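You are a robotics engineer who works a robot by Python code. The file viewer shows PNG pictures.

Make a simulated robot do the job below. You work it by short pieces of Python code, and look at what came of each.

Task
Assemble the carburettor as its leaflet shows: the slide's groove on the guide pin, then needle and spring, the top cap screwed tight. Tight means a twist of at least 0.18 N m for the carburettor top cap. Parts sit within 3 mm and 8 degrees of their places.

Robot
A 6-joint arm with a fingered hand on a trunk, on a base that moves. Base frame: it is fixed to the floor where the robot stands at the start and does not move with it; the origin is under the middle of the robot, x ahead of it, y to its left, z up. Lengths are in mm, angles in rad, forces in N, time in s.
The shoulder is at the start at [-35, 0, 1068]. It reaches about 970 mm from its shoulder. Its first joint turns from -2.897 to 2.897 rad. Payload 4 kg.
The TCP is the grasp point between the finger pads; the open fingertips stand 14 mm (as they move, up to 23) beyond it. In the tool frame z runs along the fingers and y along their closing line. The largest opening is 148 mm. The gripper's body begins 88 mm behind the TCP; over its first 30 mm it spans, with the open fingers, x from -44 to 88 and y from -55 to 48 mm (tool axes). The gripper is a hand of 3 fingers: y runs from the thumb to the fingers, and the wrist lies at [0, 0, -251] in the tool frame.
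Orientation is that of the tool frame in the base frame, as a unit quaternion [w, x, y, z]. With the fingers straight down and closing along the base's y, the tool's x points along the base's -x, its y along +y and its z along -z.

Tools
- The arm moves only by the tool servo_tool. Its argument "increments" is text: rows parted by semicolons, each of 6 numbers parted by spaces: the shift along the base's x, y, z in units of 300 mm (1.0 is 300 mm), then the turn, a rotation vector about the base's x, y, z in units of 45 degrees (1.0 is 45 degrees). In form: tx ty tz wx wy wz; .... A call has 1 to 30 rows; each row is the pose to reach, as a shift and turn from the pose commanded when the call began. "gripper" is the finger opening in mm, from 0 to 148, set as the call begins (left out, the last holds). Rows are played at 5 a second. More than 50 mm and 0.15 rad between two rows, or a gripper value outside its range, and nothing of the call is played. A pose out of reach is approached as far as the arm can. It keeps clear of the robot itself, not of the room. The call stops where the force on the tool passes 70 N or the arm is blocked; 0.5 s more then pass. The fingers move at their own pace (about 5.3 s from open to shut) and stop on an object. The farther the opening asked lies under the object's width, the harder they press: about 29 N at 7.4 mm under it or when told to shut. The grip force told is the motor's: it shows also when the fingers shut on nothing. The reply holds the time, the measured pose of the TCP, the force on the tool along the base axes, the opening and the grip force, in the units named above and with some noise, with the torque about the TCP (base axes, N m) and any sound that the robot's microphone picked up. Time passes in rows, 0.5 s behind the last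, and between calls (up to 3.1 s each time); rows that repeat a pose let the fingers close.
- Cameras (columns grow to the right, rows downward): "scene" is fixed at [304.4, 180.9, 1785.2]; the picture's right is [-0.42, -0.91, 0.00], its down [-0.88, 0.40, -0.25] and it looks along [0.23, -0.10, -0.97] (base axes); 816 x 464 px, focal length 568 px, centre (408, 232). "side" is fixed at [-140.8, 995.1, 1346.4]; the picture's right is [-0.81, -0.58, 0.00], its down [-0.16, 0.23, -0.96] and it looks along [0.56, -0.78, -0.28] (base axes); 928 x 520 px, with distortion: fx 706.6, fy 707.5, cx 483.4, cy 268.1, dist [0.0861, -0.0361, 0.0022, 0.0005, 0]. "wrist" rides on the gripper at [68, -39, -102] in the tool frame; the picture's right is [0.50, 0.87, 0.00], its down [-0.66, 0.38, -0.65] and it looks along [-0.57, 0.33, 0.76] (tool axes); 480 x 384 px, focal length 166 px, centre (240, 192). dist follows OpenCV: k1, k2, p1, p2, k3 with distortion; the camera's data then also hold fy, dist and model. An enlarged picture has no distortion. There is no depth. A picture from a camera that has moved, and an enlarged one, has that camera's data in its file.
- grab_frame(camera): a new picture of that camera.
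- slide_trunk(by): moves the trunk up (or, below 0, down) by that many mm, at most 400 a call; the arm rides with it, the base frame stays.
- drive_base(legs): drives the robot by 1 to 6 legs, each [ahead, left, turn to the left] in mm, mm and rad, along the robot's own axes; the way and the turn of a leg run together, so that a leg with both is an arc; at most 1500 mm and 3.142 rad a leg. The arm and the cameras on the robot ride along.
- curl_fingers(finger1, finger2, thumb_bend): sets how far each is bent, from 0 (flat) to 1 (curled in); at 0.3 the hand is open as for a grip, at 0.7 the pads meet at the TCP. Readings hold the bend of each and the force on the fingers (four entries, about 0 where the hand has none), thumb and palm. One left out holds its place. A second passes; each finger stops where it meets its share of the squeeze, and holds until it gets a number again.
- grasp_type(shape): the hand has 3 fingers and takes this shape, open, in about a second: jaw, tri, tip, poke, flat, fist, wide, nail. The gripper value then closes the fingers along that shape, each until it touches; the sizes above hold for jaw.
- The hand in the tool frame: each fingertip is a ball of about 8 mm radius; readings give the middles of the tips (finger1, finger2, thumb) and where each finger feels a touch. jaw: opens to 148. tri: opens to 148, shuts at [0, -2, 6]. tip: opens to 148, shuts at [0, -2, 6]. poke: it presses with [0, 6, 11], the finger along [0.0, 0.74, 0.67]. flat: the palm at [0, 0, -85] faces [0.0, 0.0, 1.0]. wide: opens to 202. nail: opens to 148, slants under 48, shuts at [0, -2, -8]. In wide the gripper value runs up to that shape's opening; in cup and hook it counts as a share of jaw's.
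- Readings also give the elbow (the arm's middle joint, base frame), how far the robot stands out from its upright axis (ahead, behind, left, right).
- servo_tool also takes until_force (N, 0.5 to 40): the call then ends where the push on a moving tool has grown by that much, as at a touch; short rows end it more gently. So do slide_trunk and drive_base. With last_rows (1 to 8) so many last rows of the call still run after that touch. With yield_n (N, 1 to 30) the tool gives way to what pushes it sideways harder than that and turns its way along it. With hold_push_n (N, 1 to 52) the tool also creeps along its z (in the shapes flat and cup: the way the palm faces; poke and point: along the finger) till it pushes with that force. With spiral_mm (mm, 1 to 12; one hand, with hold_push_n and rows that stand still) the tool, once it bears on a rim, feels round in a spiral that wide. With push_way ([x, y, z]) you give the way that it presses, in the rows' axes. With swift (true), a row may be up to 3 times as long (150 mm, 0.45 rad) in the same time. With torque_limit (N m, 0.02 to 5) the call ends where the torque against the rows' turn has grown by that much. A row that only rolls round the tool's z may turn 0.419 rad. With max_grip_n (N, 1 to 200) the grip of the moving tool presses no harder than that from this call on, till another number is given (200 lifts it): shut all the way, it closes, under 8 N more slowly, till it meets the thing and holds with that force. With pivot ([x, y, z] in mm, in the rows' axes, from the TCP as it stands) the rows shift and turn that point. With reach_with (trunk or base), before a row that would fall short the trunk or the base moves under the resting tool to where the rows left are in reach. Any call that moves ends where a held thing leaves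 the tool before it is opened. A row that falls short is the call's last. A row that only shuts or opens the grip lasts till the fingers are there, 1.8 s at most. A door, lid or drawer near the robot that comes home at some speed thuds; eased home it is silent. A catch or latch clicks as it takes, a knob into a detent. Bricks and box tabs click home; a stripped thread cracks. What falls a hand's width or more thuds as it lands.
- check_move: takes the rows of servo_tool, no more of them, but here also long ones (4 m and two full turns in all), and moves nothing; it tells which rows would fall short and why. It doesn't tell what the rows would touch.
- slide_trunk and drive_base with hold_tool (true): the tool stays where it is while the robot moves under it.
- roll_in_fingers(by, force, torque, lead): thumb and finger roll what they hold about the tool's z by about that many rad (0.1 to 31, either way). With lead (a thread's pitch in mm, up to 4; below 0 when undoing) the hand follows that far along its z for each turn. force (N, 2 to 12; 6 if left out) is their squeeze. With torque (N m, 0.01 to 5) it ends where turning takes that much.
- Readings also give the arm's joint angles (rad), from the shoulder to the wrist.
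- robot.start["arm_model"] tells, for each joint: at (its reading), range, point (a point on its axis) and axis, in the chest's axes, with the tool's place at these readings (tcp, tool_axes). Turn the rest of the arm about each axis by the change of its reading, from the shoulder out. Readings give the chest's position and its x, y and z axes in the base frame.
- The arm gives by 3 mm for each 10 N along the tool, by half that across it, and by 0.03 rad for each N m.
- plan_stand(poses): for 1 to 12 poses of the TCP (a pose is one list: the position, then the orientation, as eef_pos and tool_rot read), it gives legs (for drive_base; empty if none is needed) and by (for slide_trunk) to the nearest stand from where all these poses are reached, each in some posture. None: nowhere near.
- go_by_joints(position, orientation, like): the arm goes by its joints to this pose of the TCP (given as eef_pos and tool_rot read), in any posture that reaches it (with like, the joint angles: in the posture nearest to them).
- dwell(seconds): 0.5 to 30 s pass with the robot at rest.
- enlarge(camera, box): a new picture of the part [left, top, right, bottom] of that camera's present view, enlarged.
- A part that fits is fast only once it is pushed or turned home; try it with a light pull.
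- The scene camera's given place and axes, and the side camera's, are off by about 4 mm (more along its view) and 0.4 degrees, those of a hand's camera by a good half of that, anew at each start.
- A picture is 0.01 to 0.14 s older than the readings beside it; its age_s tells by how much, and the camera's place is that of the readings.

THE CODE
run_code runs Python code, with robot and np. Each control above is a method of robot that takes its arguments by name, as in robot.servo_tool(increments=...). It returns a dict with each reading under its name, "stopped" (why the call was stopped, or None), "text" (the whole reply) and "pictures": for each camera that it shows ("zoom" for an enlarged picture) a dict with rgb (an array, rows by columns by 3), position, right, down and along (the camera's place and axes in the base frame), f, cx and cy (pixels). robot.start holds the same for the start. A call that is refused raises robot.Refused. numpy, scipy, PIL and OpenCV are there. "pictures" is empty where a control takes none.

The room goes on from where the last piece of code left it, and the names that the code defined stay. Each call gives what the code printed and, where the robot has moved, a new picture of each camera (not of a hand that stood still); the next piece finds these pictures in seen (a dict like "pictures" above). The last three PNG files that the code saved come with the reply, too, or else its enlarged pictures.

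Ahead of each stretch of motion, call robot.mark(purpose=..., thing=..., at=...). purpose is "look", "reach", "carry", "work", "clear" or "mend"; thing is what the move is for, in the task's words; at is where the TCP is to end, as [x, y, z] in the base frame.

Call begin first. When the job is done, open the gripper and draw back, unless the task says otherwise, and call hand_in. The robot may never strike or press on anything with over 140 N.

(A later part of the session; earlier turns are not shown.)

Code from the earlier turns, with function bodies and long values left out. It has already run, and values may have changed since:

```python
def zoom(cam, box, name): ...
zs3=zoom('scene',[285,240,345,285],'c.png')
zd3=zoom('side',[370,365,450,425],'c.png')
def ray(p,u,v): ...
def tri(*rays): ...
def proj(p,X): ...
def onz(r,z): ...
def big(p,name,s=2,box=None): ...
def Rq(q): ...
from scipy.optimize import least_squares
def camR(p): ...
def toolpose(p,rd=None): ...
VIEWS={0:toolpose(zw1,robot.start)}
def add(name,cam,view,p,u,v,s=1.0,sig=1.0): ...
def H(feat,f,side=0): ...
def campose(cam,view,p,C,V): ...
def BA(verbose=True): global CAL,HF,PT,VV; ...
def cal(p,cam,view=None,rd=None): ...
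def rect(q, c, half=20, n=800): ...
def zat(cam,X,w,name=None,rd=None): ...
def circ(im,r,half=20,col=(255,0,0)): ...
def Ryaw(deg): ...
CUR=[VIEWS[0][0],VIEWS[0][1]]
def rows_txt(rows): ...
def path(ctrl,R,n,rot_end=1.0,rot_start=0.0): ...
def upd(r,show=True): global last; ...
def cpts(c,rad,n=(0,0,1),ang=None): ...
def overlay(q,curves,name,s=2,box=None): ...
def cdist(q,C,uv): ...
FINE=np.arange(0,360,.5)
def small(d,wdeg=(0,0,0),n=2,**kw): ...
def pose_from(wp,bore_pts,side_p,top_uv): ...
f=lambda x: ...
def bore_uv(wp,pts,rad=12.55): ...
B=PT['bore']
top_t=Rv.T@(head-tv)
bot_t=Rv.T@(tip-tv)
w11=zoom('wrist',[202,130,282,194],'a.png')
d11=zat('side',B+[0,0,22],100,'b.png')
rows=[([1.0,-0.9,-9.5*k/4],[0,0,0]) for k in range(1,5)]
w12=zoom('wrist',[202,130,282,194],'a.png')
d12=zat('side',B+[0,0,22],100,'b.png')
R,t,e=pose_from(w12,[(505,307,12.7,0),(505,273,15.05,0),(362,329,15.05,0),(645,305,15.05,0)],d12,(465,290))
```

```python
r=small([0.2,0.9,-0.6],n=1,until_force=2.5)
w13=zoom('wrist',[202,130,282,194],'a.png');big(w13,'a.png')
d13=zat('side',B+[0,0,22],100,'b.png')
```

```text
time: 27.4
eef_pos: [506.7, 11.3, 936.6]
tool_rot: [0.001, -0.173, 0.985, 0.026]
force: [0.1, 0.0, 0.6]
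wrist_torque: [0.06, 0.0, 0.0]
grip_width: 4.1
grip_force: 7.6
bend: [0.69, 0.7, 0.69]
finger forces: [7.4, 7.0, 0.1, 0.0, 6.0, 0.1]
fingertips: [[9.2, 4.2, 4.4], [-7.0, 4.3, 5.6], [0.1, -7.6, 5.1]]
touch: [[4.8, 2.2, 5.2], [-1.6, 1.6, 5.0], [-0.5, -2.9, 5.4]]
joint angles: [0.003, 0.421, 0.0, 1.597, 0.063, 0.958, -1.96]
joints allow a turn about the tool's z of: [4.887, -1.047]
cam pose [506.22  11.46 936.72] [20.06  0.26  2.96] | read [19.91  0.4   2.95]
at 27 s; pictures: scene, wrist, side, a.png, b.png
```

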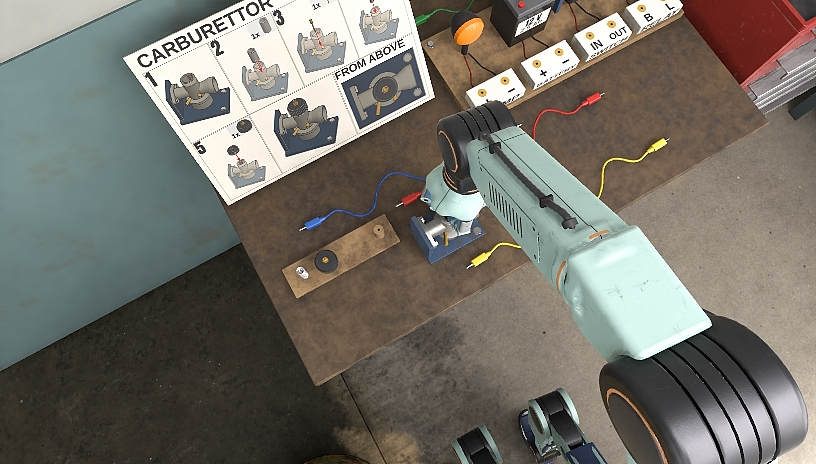

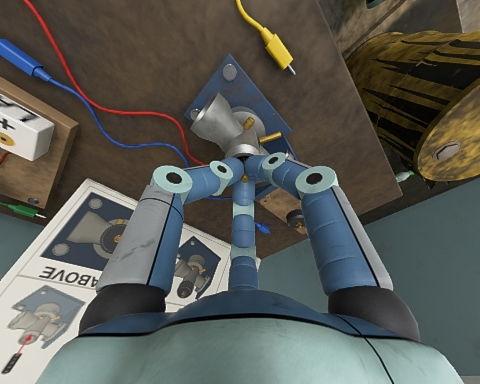

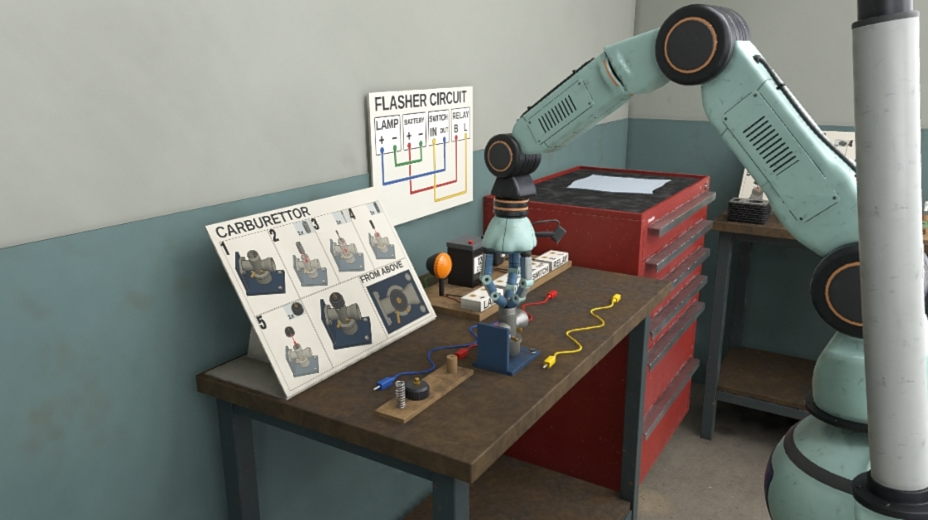

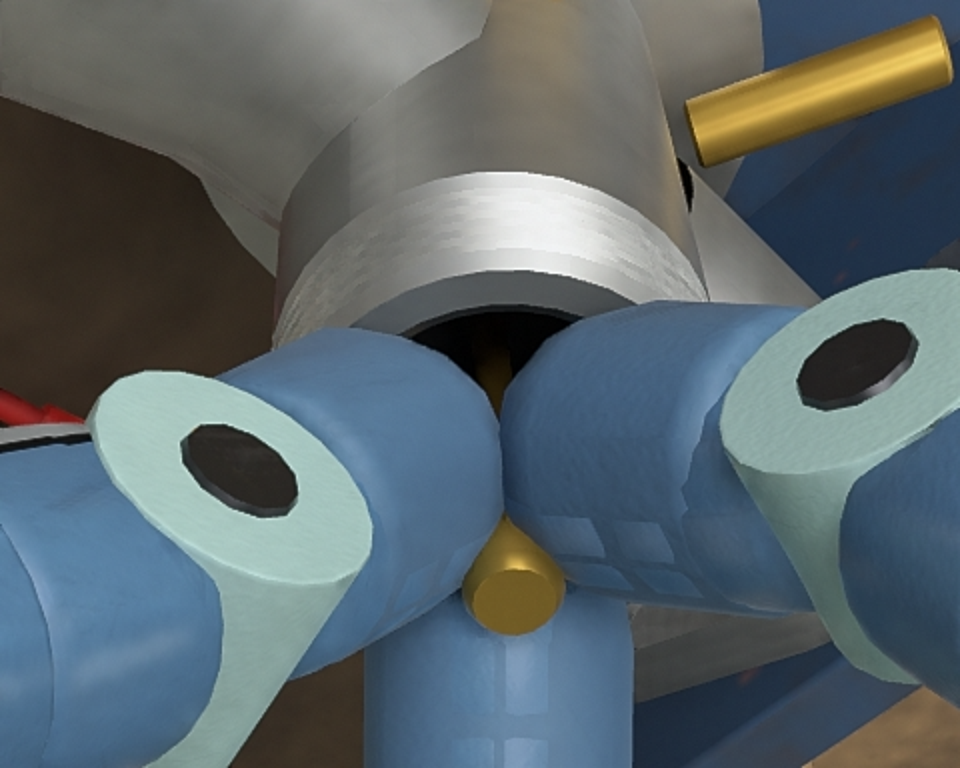

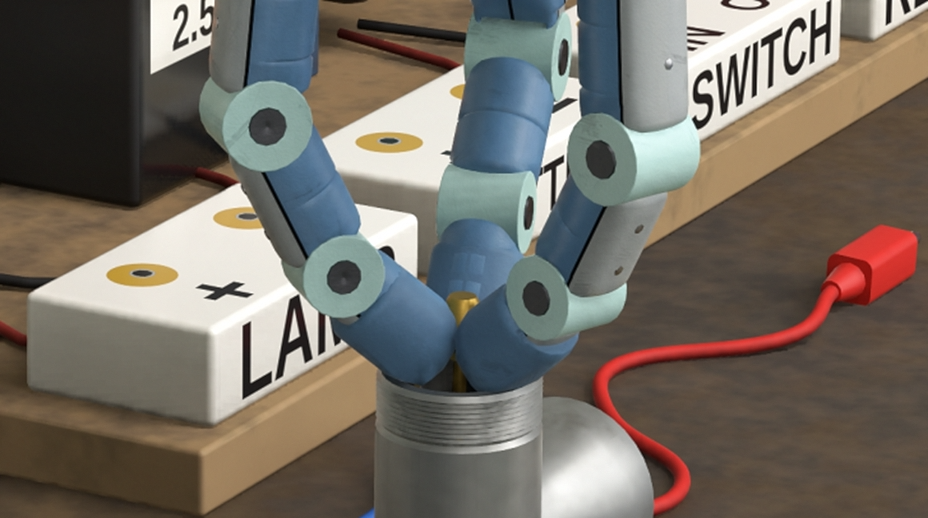

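```python
R,t,e=pose_from(w13,[(500,304,12.7,0),(500,270,15.05,0),(355,328,15.05,0),(638,303,15.05,0)],d13,(462,296))
print(t,e,'top',t+R@top_t,'bot',t+R@bot_t,B)
robot.mark(purpose='clear',thing='needle',at=[float(B[0]),float(B[1]),940.])
r=small([0,0,3],n=2,gripper=24)
w14=zoom('wrist',[202,130,282,194],'a.png');big(w14,'a.png')
d14=zat('side',B+[0,0,22],100,'b.png')
```

```text
[507.14  10.46 936.91] [-0.02  0.57 -0.38 -0.74  0.56  0.26] top [506.41  11.36 937.8 ] bot [506.26  11.42 881.67] [506.37  12.32 922.54]
time: 28.3
eef_pos: [508.3, 11.5, 941.3]
tool_rot: [0.002, -0.173, 0.985, 0.026]
force: [-0.2, 0.4, -0.8]
wrist_torque: [-0.03, 0.05, -0.04]
grip_width: 22.8
grip_force: 0.0
bend: [0.64, 0.65, 0.63]
finger forces: [0.1, 0.0, 0.1, 0.0, 0.0, 0.0]
fingertips: [[17.5, 9.1, 6.8], [-14.8, 8.8, 5.3], [0.5, -18.4, 5.2]]
joint angles: [0.003, 0.415, 0.0, 1.595, 0.063, 0.965, -1.96]
joints allow a turn about the tool's z of: [4.887, -1.047]
cam pose [506.44  10.62 940.66] [20.05  0.26  3.  ] | read [19.92  0.29  2.97]
at 28 s; pictures: scene, wrist, side, a.png, b.png
```

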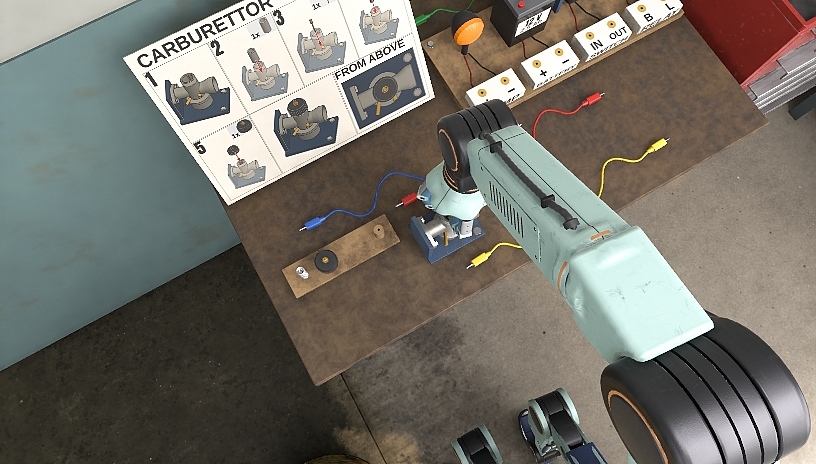

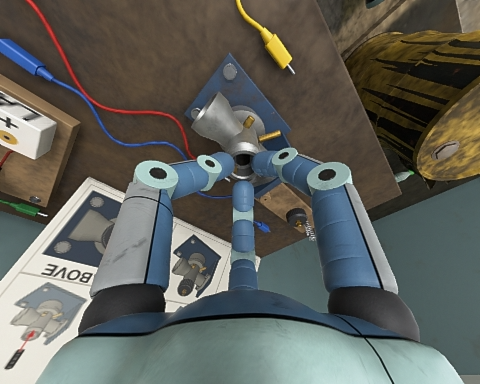

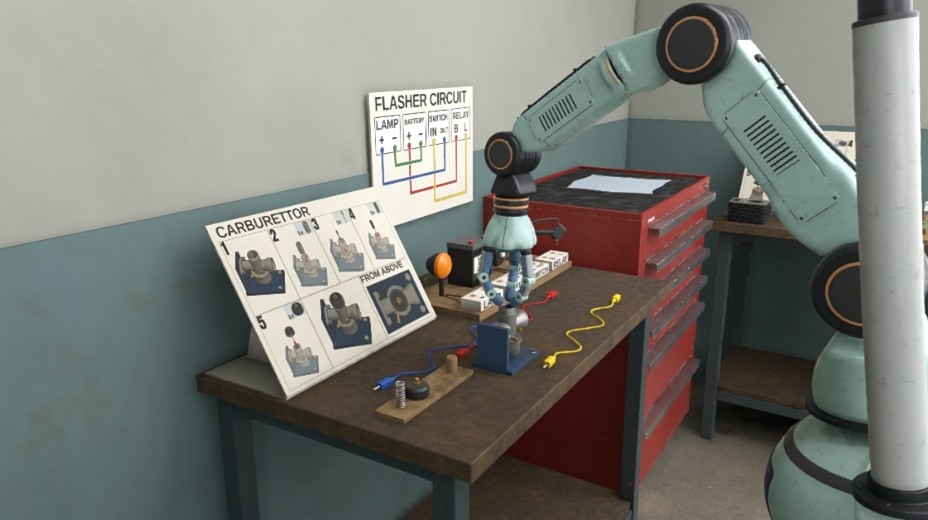

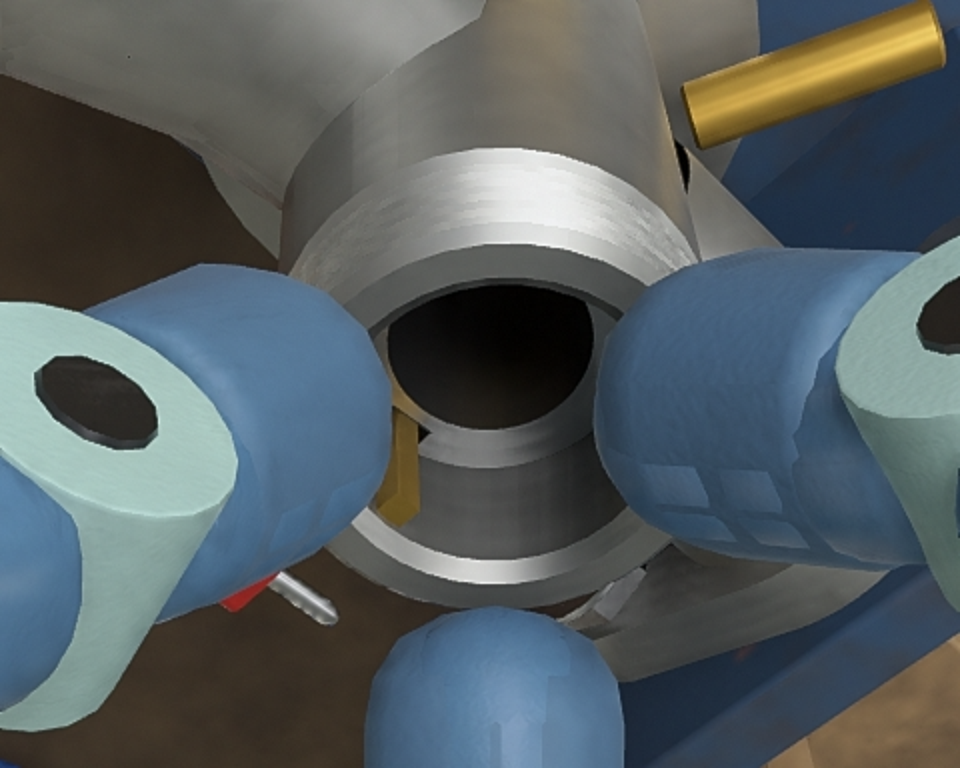

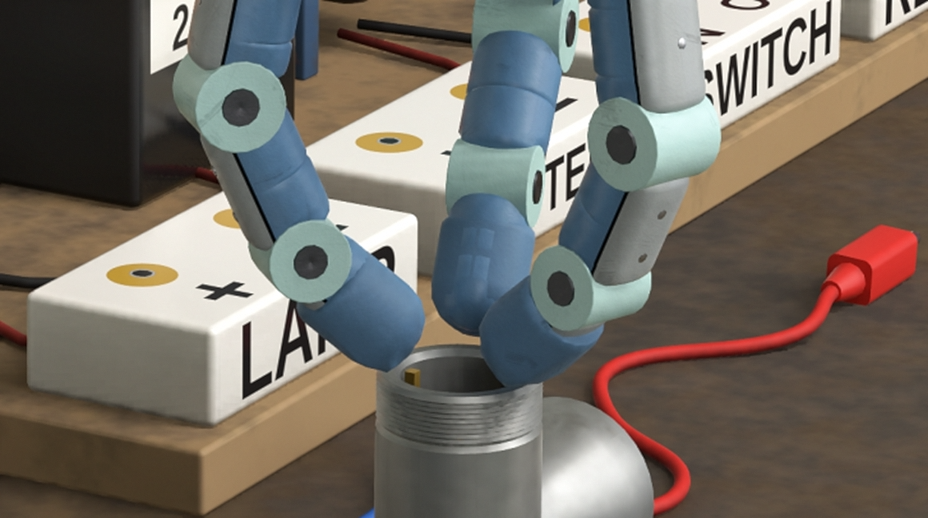

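```python
SP=PT['spring'];print(SP,tri(ray(cal(zs3,'scene'),301,362),ray(cal(zd3,'side'),384,355)))
tgt=np.array([SP[0]-0.3,SP[1]-0.9,867.])
rows=path([[B[0],B[1],985],[SP[0],SP[1],1000],[SP[0],SP[1]-0.9,965],tgt],Ryaw(25),15,0.8)
for d,w in rows: print(CUR[1]+d)
robot.mark(purpose='reach',thing='spring',at=[float(v) for v in tgt])
r=upd(robot.servo_tool(increments=rows_txt(rows)))
w15=zoom('wrist',[202,135,282,199],'a.png');big(w15,'a.png')
d15=zat('side',SP+[0,0,-12],100,'b.png')
s15=zat('scene',B+[0,0,-10],50,'c.png')
print(2*proj(cal(w15,'wrist',rd=r),SP))
```

```text
[533.57 266.08 867.15] (array([533.34, 266.4 , 828.11]), [0.04, 0.04])
[507.37  12.06 945.18]
[508.03  20.3  954.01]
[509.64  37.15 962.36]
[511.97  60.4  969.23]
[514.84  88.39 974.42]
[518.1  119.71 977.61]
[521.59 152.99 978.27]
[525.15 186.74 975.45]
[528.56 218.97 967.31]
[531.36 245.54 950.77]
[532.86 259.95 926.41]
[533.27 264.28 902.48]
[533.31 265.1  883.59]
[533.28 265.17 871.35]
[533.27 265.18 867.  ]
time: 31.8
eef_pos: [533.5, 267.6, 865.9]
tool_rot: [0.0, -0.217, 0.976, -0.002]
force: [0.6, -0.3, -0.6]
wrist_torque: [0.0, -0.02, -0.01]
grip_width: 25.8
grip_force: 0.0
bend: [0.64, 0.64, 0.63]
finger forces: [0.0, 0.0, 0.1, 0.0, 0.0, 0.1]
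fingertips: [[17.4, 10.2, 6.2], [-17.1, 9.8, 5.8], [0.3, -20.7, 4.8]]
joint angles: [-0.452, 0.742, 0.0, 1.243, -0.094, 1.002, -1.511]
joints allow a turn about the tool's z of: [4.538, -1.396]
cam pose [532.88 266.93 865.35] [25.04 -0.18 -0.17] | read [25.07 -0.05 -0.22]
[476.81 533.6 ]
at 32 s; pictures: scene, wrist, side, a.png, b.png, c.png
```

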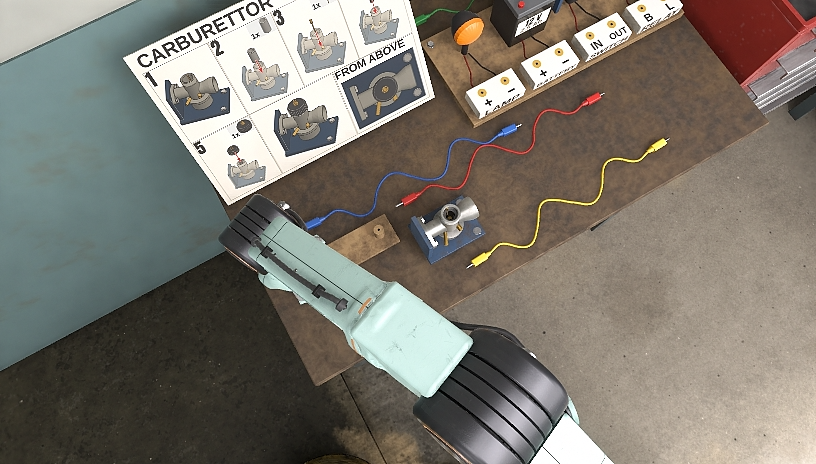

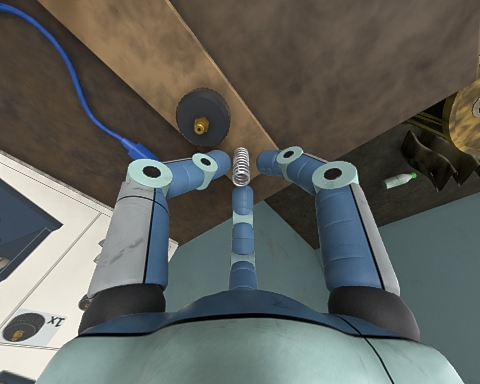

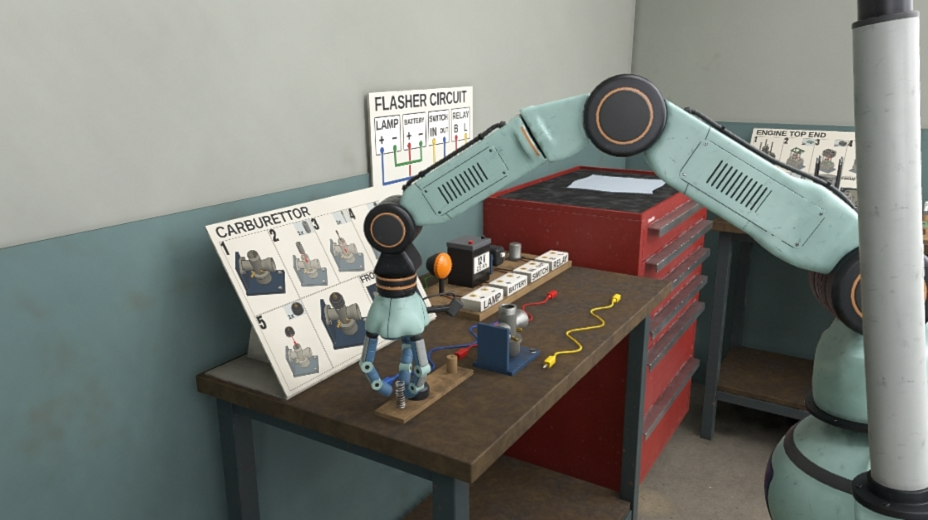

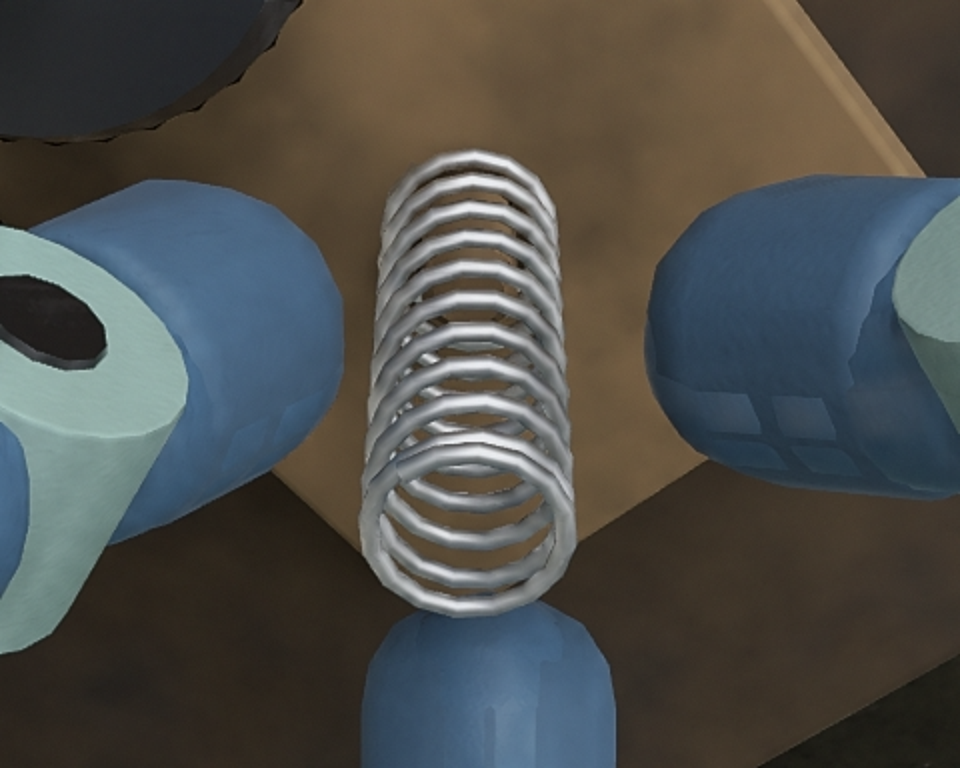

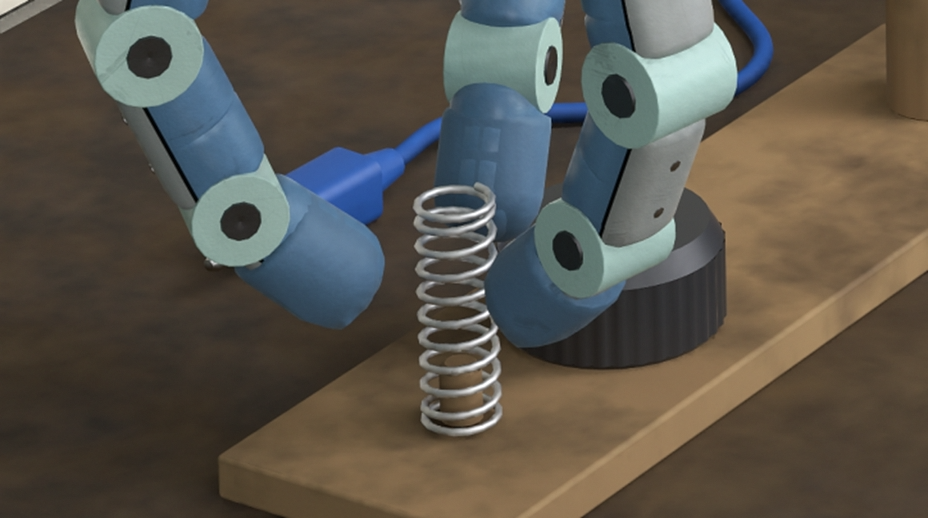

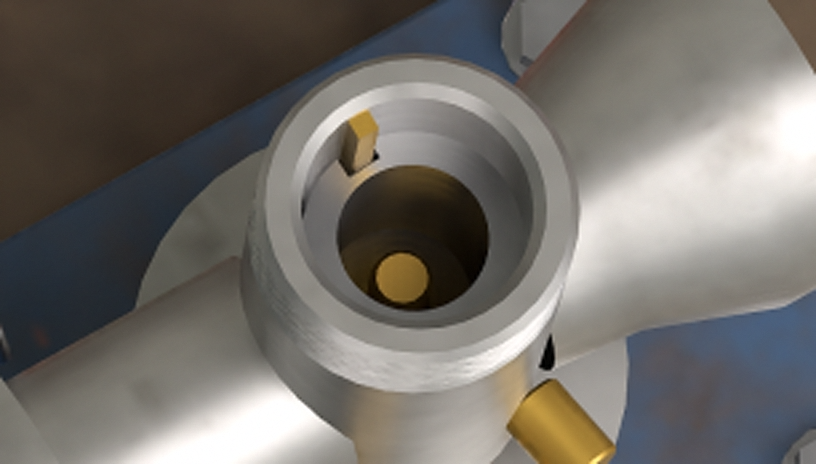

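```python
q=cal(s15,'scene');print([proj(q,[B[0],B[1],z]) for z in (922.5,910,895)])
r=upd(robot.servo_tool(increments=rows_txt([([0.5,-0.8,0.3],[0,0,0])]*3),gripper=0,max_grip_n=6))
w16=zoom('wrist',[202,135,282,199],'a.png');big(w16,'a.png')
d16=zat('side',SP+[0,0,-12],100,'b.png')
w16c=zoom('wrist',[162,85,242,149],'c.png');big(w16c,'c.png');r16=r
```

```text
[array([417.72, 204.84]), array([408.78, 240.17]), array([398.37, 281.34])]
time: 33.3
eef_pos: [533.0, 265.8, 867.0]
tool_rot: [0.001, -0.217, 0.976, -0.002]
force: [0.2, 0.6, 0.5]
mean force: [-0.35, 0.23, -0.38]
wrist_torque: [-0.02, 0.0, 0.0]
grip_width: 11.8
grip_force: 6.1
bend: [0.68, 0.68, 0.66]
finger forces: [4.9, 4.6, 0.0, 0.0, 5.0, 0.0]
fingertips: [[9.4, 5.2, 5.3], [-11.0, 6.0, 4.8], [0.0, -13.3, 4.9]]
touch: [[5.4, 2.7, 4.6], [-5.8, 2.9, 4.8], [0.2, -7.8, 4.9]]
joint angles: [-0.45, 0.74, 0.0, 1.244, -0.093, 1.004, -1.515]
joints allow a turn about the tool's z of: [4.538, -1.396]
cam pose [531.91 265.88 866.89] [25.02 -0.12 -0.19] | read [25.07 -0.16 -0.2 ]
at 33 s; pictures: scene, wrist, side, a.png, b.png, c.png
```

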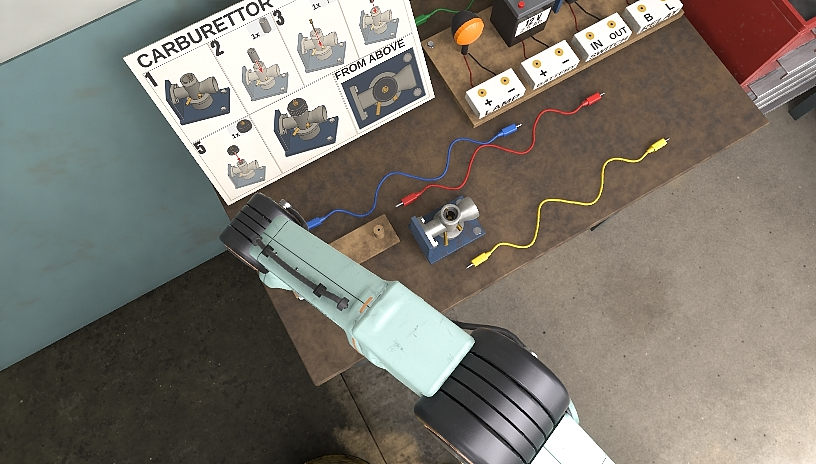

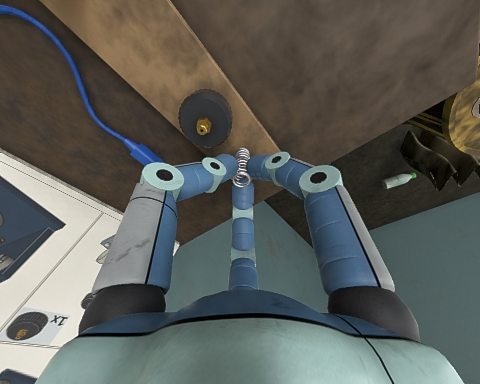

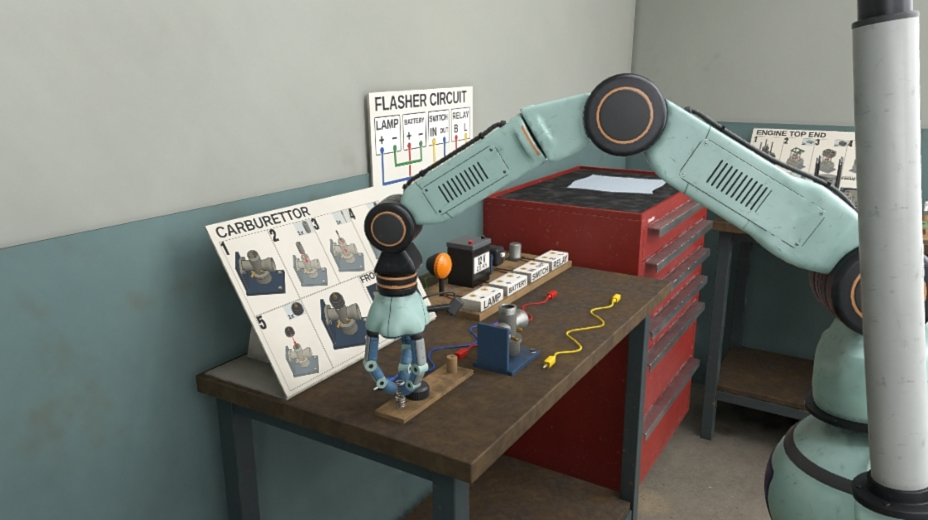

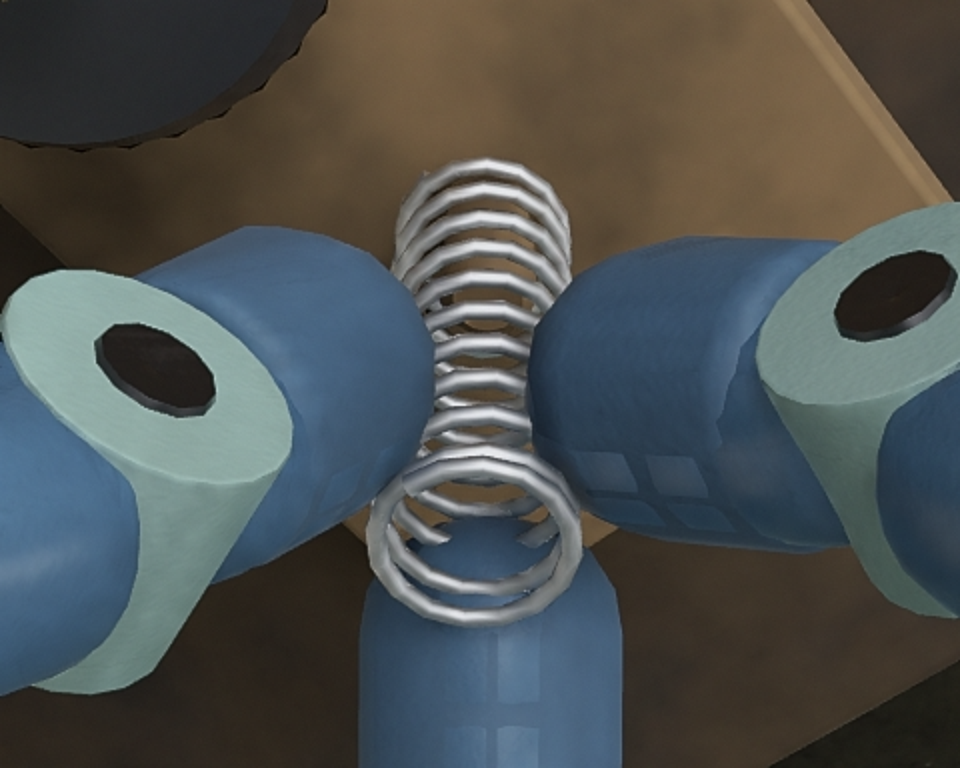

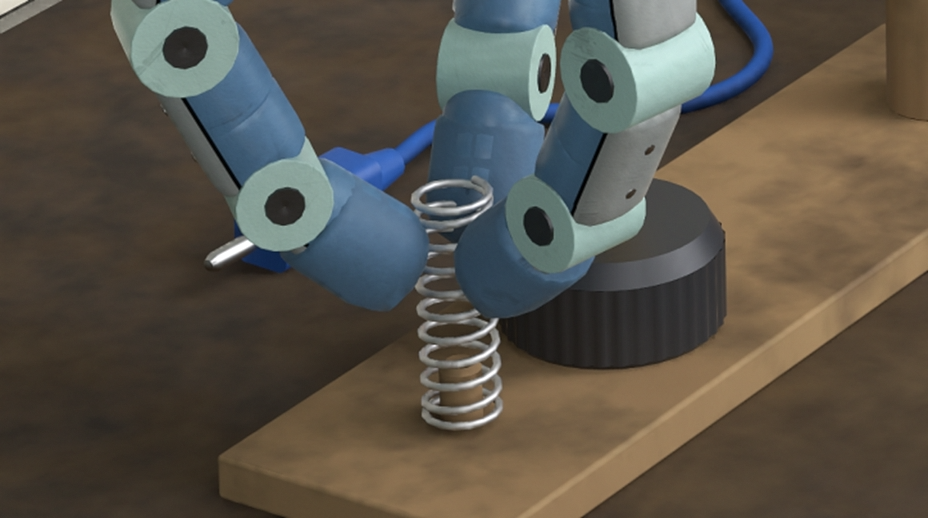

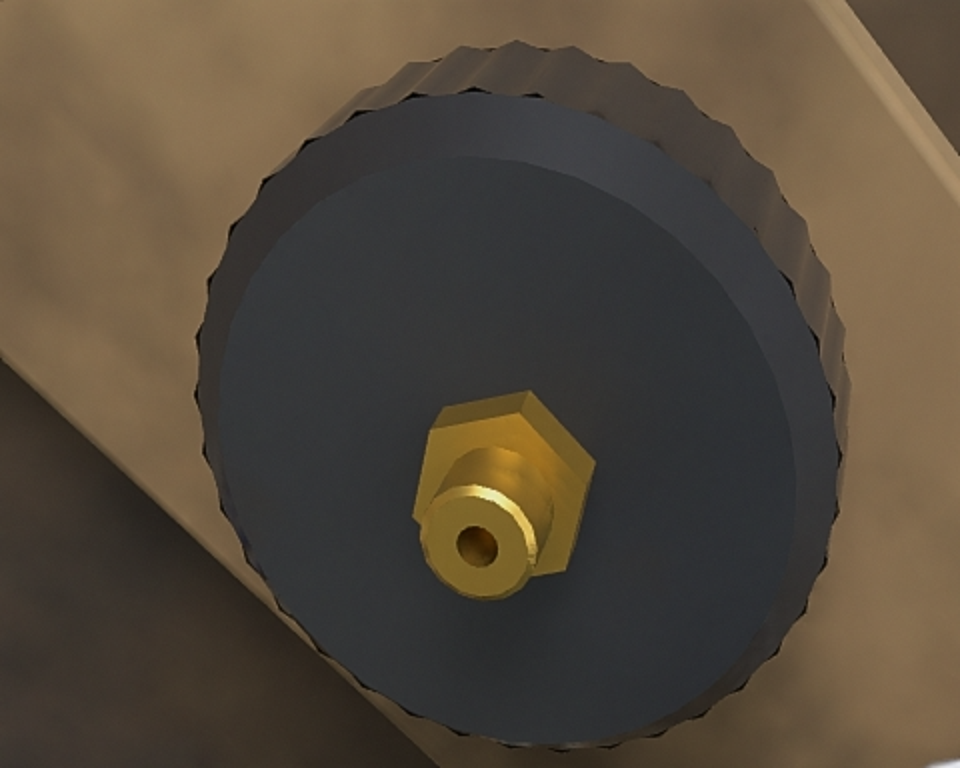

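```python
p=CUR[1].copy()
tgt=np.array([B[0]-1.0,B[1]+0.6,970.])
rows=path([[p[0],p[1],940],[p[0],p[1],980],[p[0],p[1]-30,1020],[B[0]+3,B[1]+10,1030],tgt],Ryaw(20),18,0.9,0.25)
for d,w in rows: print(CUR[1]+d)
robot.mark(purpose='carry',thing='spring',at=[float(B[0]),float(B[1]),938.])
r=upd(robot.servo_tool(increments=rows_txt(rows)))
w17=zoom('wrist',[202,125,282,189],'a.png');big(w17,'a.png')
d17=zat('side',B+[0,0,22],100,'b.png')
```

```text
[532.45 265.84 870.16]
[532.45 265.83 879.32]
[532.45 265.67 893.68]
[532.41 264.81 912.47]
[532.22 261.39 934.71]
[531.52 251.51 958.08]
[529.96 232.43 977.91]
[527.66 206.88 991.74]
[ 524.93  178.41 1000.53]
[ 521.97  149.04 1005.52]
[ 518.91  120.06 1007.45]
[ 515.88   92.52 1006.73]
[ 512.99   67.4  1003.55]
[510.35  45.74 998.03]
[508.11  28.78 990.29]
[506.47  17.98 981.09]
[505.6   13.65 973.12]
[505.37  12.92 970.  ]
time: 37.3
eef_pos: [507.8, 12.4, 969.7]
tool_rot: [0.002, -0.172, 0.985, 0.001]
force: [-0.3, -0.6, 0.0]
wrist_torque: [0.01, -0.01, 0.03]
grip_width: 11.5
grip_force: 6.5
bend: [0.68, 0.68, 0.66]
finger forces: [4.3, 5.3, 0.0, 0.0, 4.9, 0.1]
fingertips: [[10.1, 5.5, 6.1], [-11.0, 6.0, 4.8], [0.0, -13.3, 4.9]]
touch: [[4.0, 3.2, 5.5], [-6.2, 3.0, 5.3], [-1.1, -8.0, 4.7]]
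joint angles: [-0.021, 0.375, 0.0, 1.571, 0.002, 1.023, -1.899]
joints allow a turn about the tool's z of: [4.887, -1.047]
cam pose [506.96  12.28 968.56] [19.96 -0.04  0.22] | read [19.81 -0.21  0.15]
at 37 s; pictures: scene, wrist, side, a.png, b.png
```

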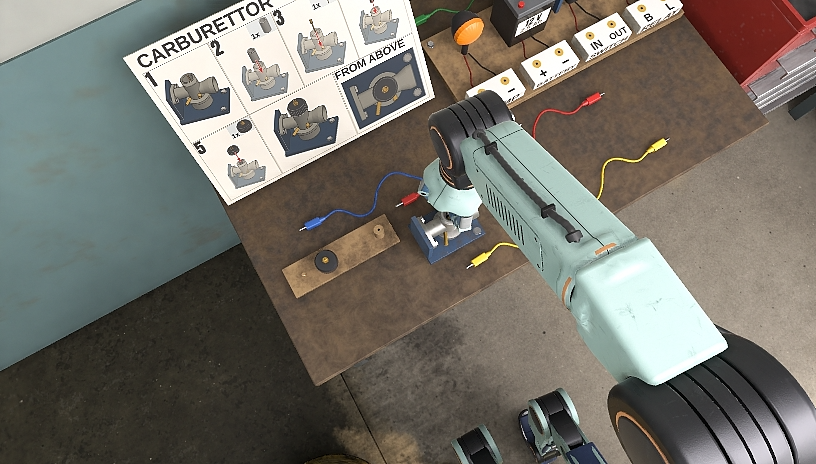

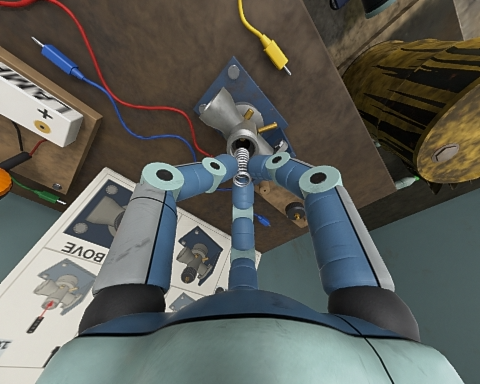

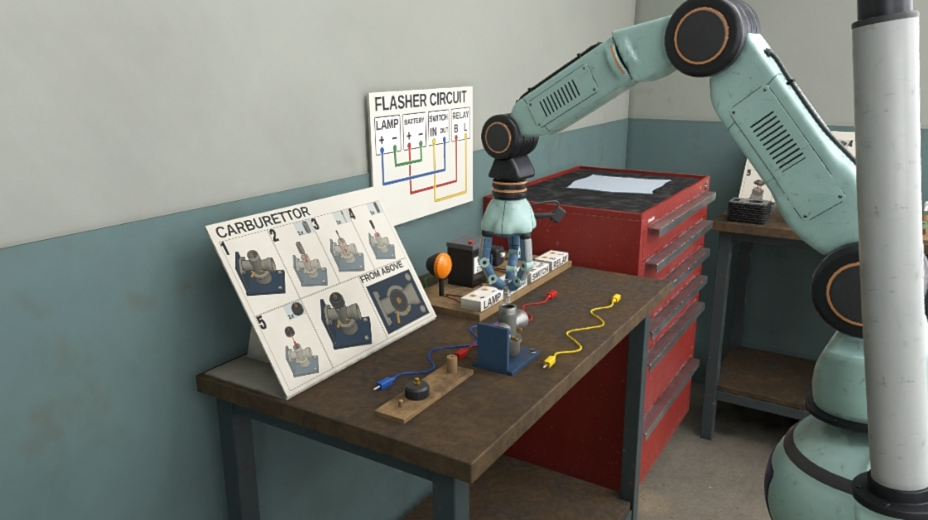

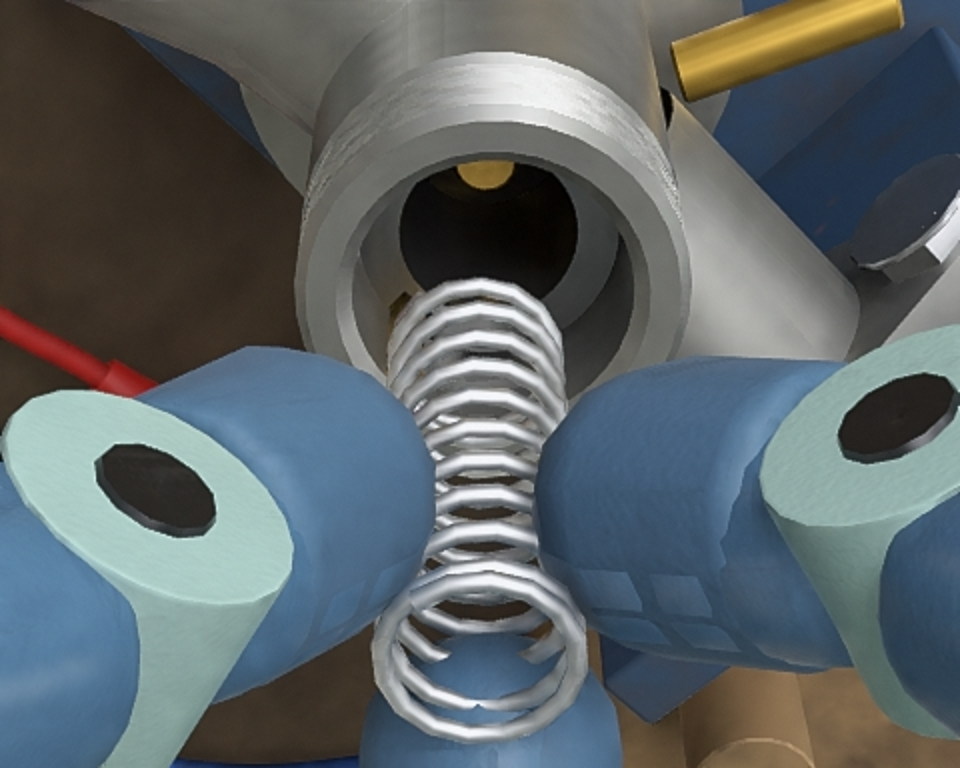

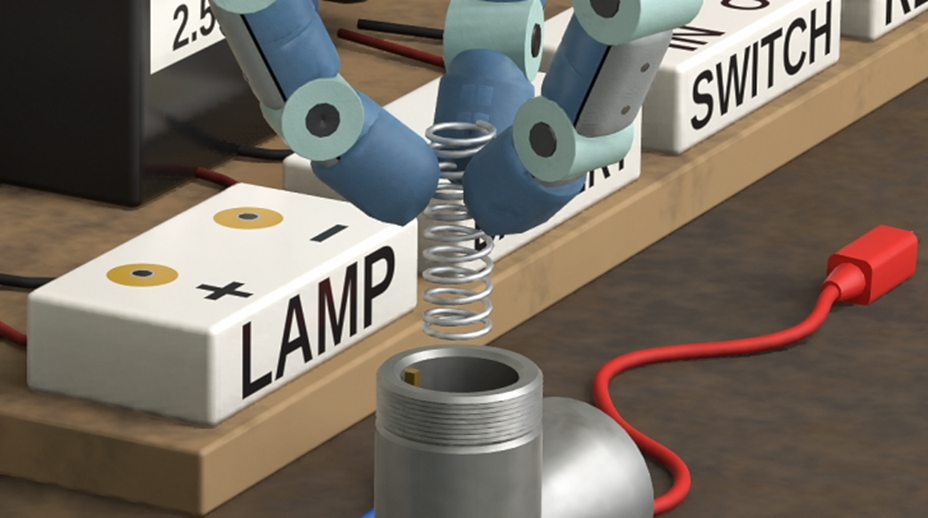

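```python
VIEWS[17]=toolpose(w17,r);VIEWS[16]=toolpose(w16c,r16)
add('captip','wrist',16,w16c,477.5,546.5,2,1)
add('bore','wrist',17,w17,*bore_uv(w17,[(493,152),(335,295),(651,295)]),1,.8)
BA(False);B=PT['bore'];print(B,VV[17][1],PT['captip'])
qa=cal(w17,'wrist',17);qd=cal(d17,'side')
top,e=tri(ray(qa,480/2,656/2),ray(qd,460.5,133));print(top,e)
def f(x):
    C=cpts(x,6.6,top-x,FINE)
    return [cdist(qa,C,(478/2,278/2)),cdist(qa,C,(387/2,360/2)),cdist(qa,C,(565/2,360/2)),cdist(qd,C,(422.5,328)),cdist(qd,C,(492.5,328)),cdist(qd,C,(457,339))]
s=least_squares(f,top-[0,0,39],diff_step=1e-5);bot=s.x;print(bot,s.fun)
f=lambda x:[cdist(qa,cpts([x[0],x[1],910.2],7.6,ang=FINE),np.array(p)/2) for p in [(400,235),(578,235),(545,300)]]
print(least_squares(f,B[:2],diff_step=1e-5).x)
print(tri(ray(qa,486/2,166/2),ray(cal(s15,'scene'),402,278)),tri(ray(qa,489/2,237/2),ray(cal(s15,'scene'),413,238)))
```

```text
[507.08  13.05  12.68] [-0. -0. -0.]
[506.36  12.36 922.78] [506.88  11.91 968.83] [537.2  223.27 857.37]
[507.33  11.14 970.23] [0.13, 0.13]
[507.46  11.46 931.55] [-0.29  1.65  1.47  0.23  0.68  0.37]
[506.68  12.48]
(array([506.32,  12.08, 896.67]), [0.16, 0.16]) (array([506.21,  12.03, 911.33]), [0.12, 0.12])
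at 37 s; pictures: none, as the robot has not moved
```

```python
Rv,tv=VV[17]
top_t=Rv.T@(top-tv);bot_t=Rv.T@(bot-tv)
rows=[([-0.8*min(1,k/2),0.7*min(1,k/2),-16*k/3],[0,0,0]) for k in range(1,4)]
r=upd(robot.servo_tool(increments=rows_txt(rows)))
w18=zoom('wrist',[202,125,282,189],'a.png');big(w18,'a.png')
d18=zat('side',B+[0,0,22],100,'b.png')
```

```text
time: 38.3
eef_pos: [505.7, 13.2, 953.0]
tool_rot: [0.002, -0.172, 0.985, 0.001]
force: [0.3, -0.3, -0.8]
wrist_torque: [-0.01, 0.02, -0.04]
grip_width: 11.5
grip_force: 6.1
bend: [0.68, 0.68, 0.66]
finger forces: [4.6, 5.1, 0.0, 0.0, 5.3, 0.0]
fingertips: [[10.1, 5.5, 6.1], [-11.0, 6.0, 4.8], [0.0, -13.3, 4.9]]
touch: [[5.0, 2.8, 6.5], [-5.8, 2.6, 4.7], [-0.5, -7.7, 5.2]]
joint angles: [-0.023, 0.394, 0.0, 1.592, 0.0, 0.983, -1.895]
joints allow a turn about the tool's z of: [4.887, -1.047]
cam pose [506.02  12.05 952.08] [19.98 -0.09  0.2 ] | read [19.81 -0.21  0.15]
at 38 s; pictures: scene, wrist, side, a.png, b.png
```

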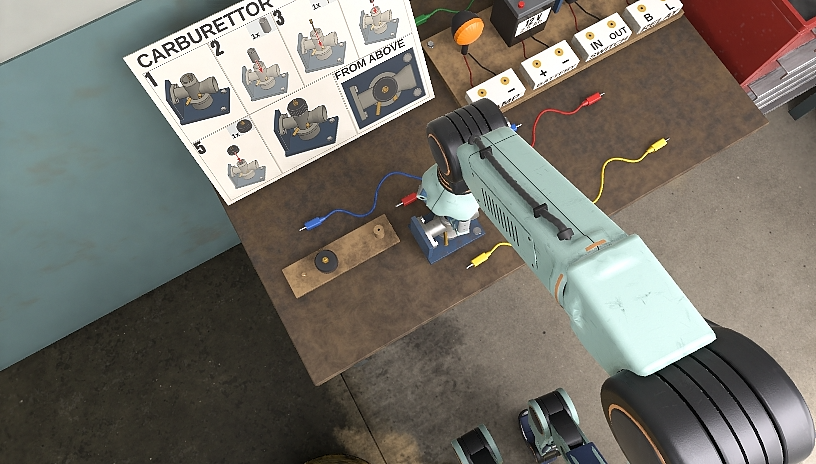

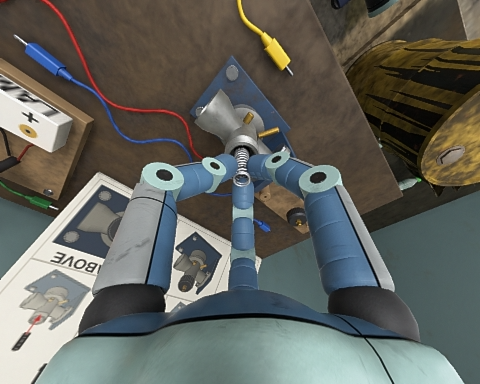

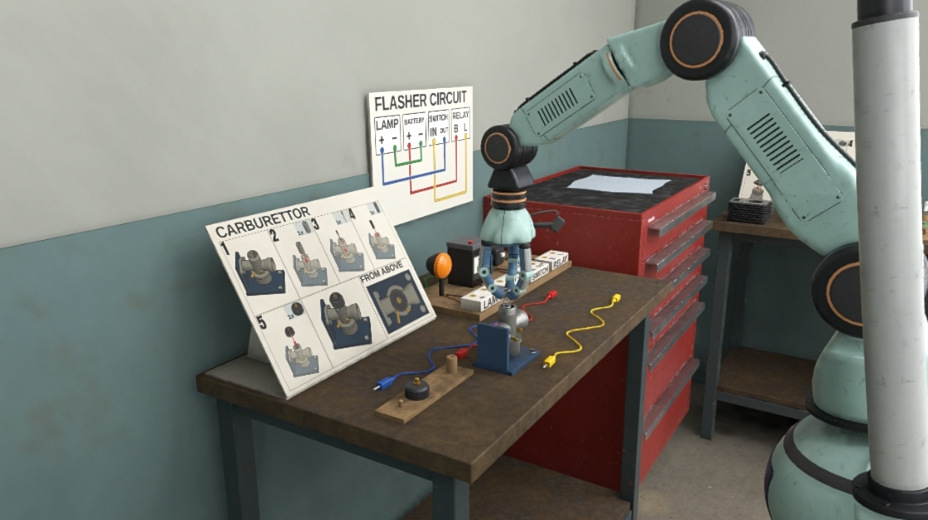

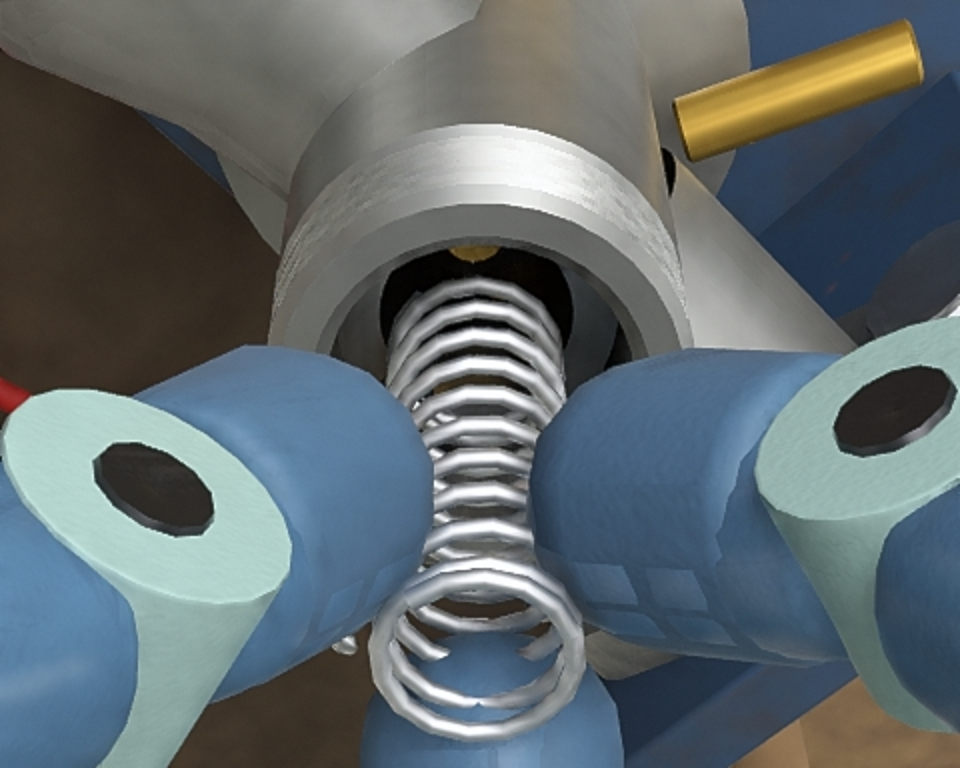

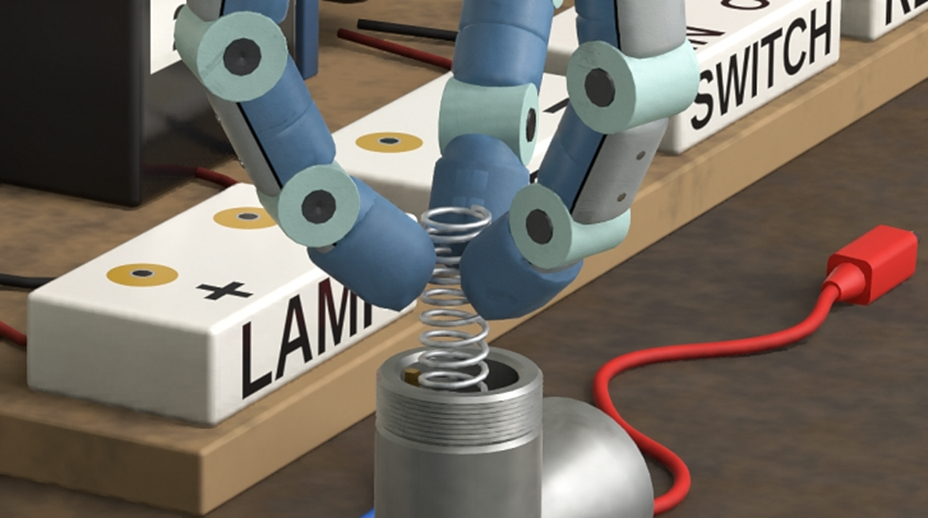

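```python
rows=[([-0.8,-0.4,z],[0,0,0]) for z in (-1.5,-3.5,-6,-10,-14.5)]
r=upd(robot.servo_tool(increments=rows_txt(rows),until_force=2.2))
w19=zoom('wrist',[202,125,282,189],'a.png');big(w19,'a.png')
d19=zat('side',B+[0,0,22],100,'b.png')
```

```text
time: 39.5
eef_pos: [506.3, 12.5, 948.2]
tool_rot: [0.002, -0.172, 0.985, 0.001]
force: [0.1, -0.1, -0.6]
wrist_torque: [0.01, -0.03, -0.04]
grip_width: 11.8
grip_force: 5.7
bend: [0.68, 0.68, 0.66]
finger forces: [4.9, 5.3, 0.0, 0.0, 5.4, 0.0]
fingertips: [[10.4, 5.5, 5.8], [-9.9, 6.5, 5.0], [-0.3, -13.7, 6.0]]
touch: [[5.0, 2.0, 6.2], [-5.7, 2.9, 5.1], [-0.6, -7.8, 4.6]]
joint angles: [-0.023, 0.396, 0.0, 1.597, 0.0, 0.974, -1.895]
joints allow a turn about the tool's z of: [4.887, -1.047]
stopped in row 4: the force on the tool changed by as much as was asked; the commanded pose now lies on the row's line, as far along as the tool got
cam pose [504.63  13.43 949.85] [19.87 -0.19  0.35] | read [19.81 -0.21  0.15]
at 40 s; pictures: scene, wrist, side, a.png, b.png
```

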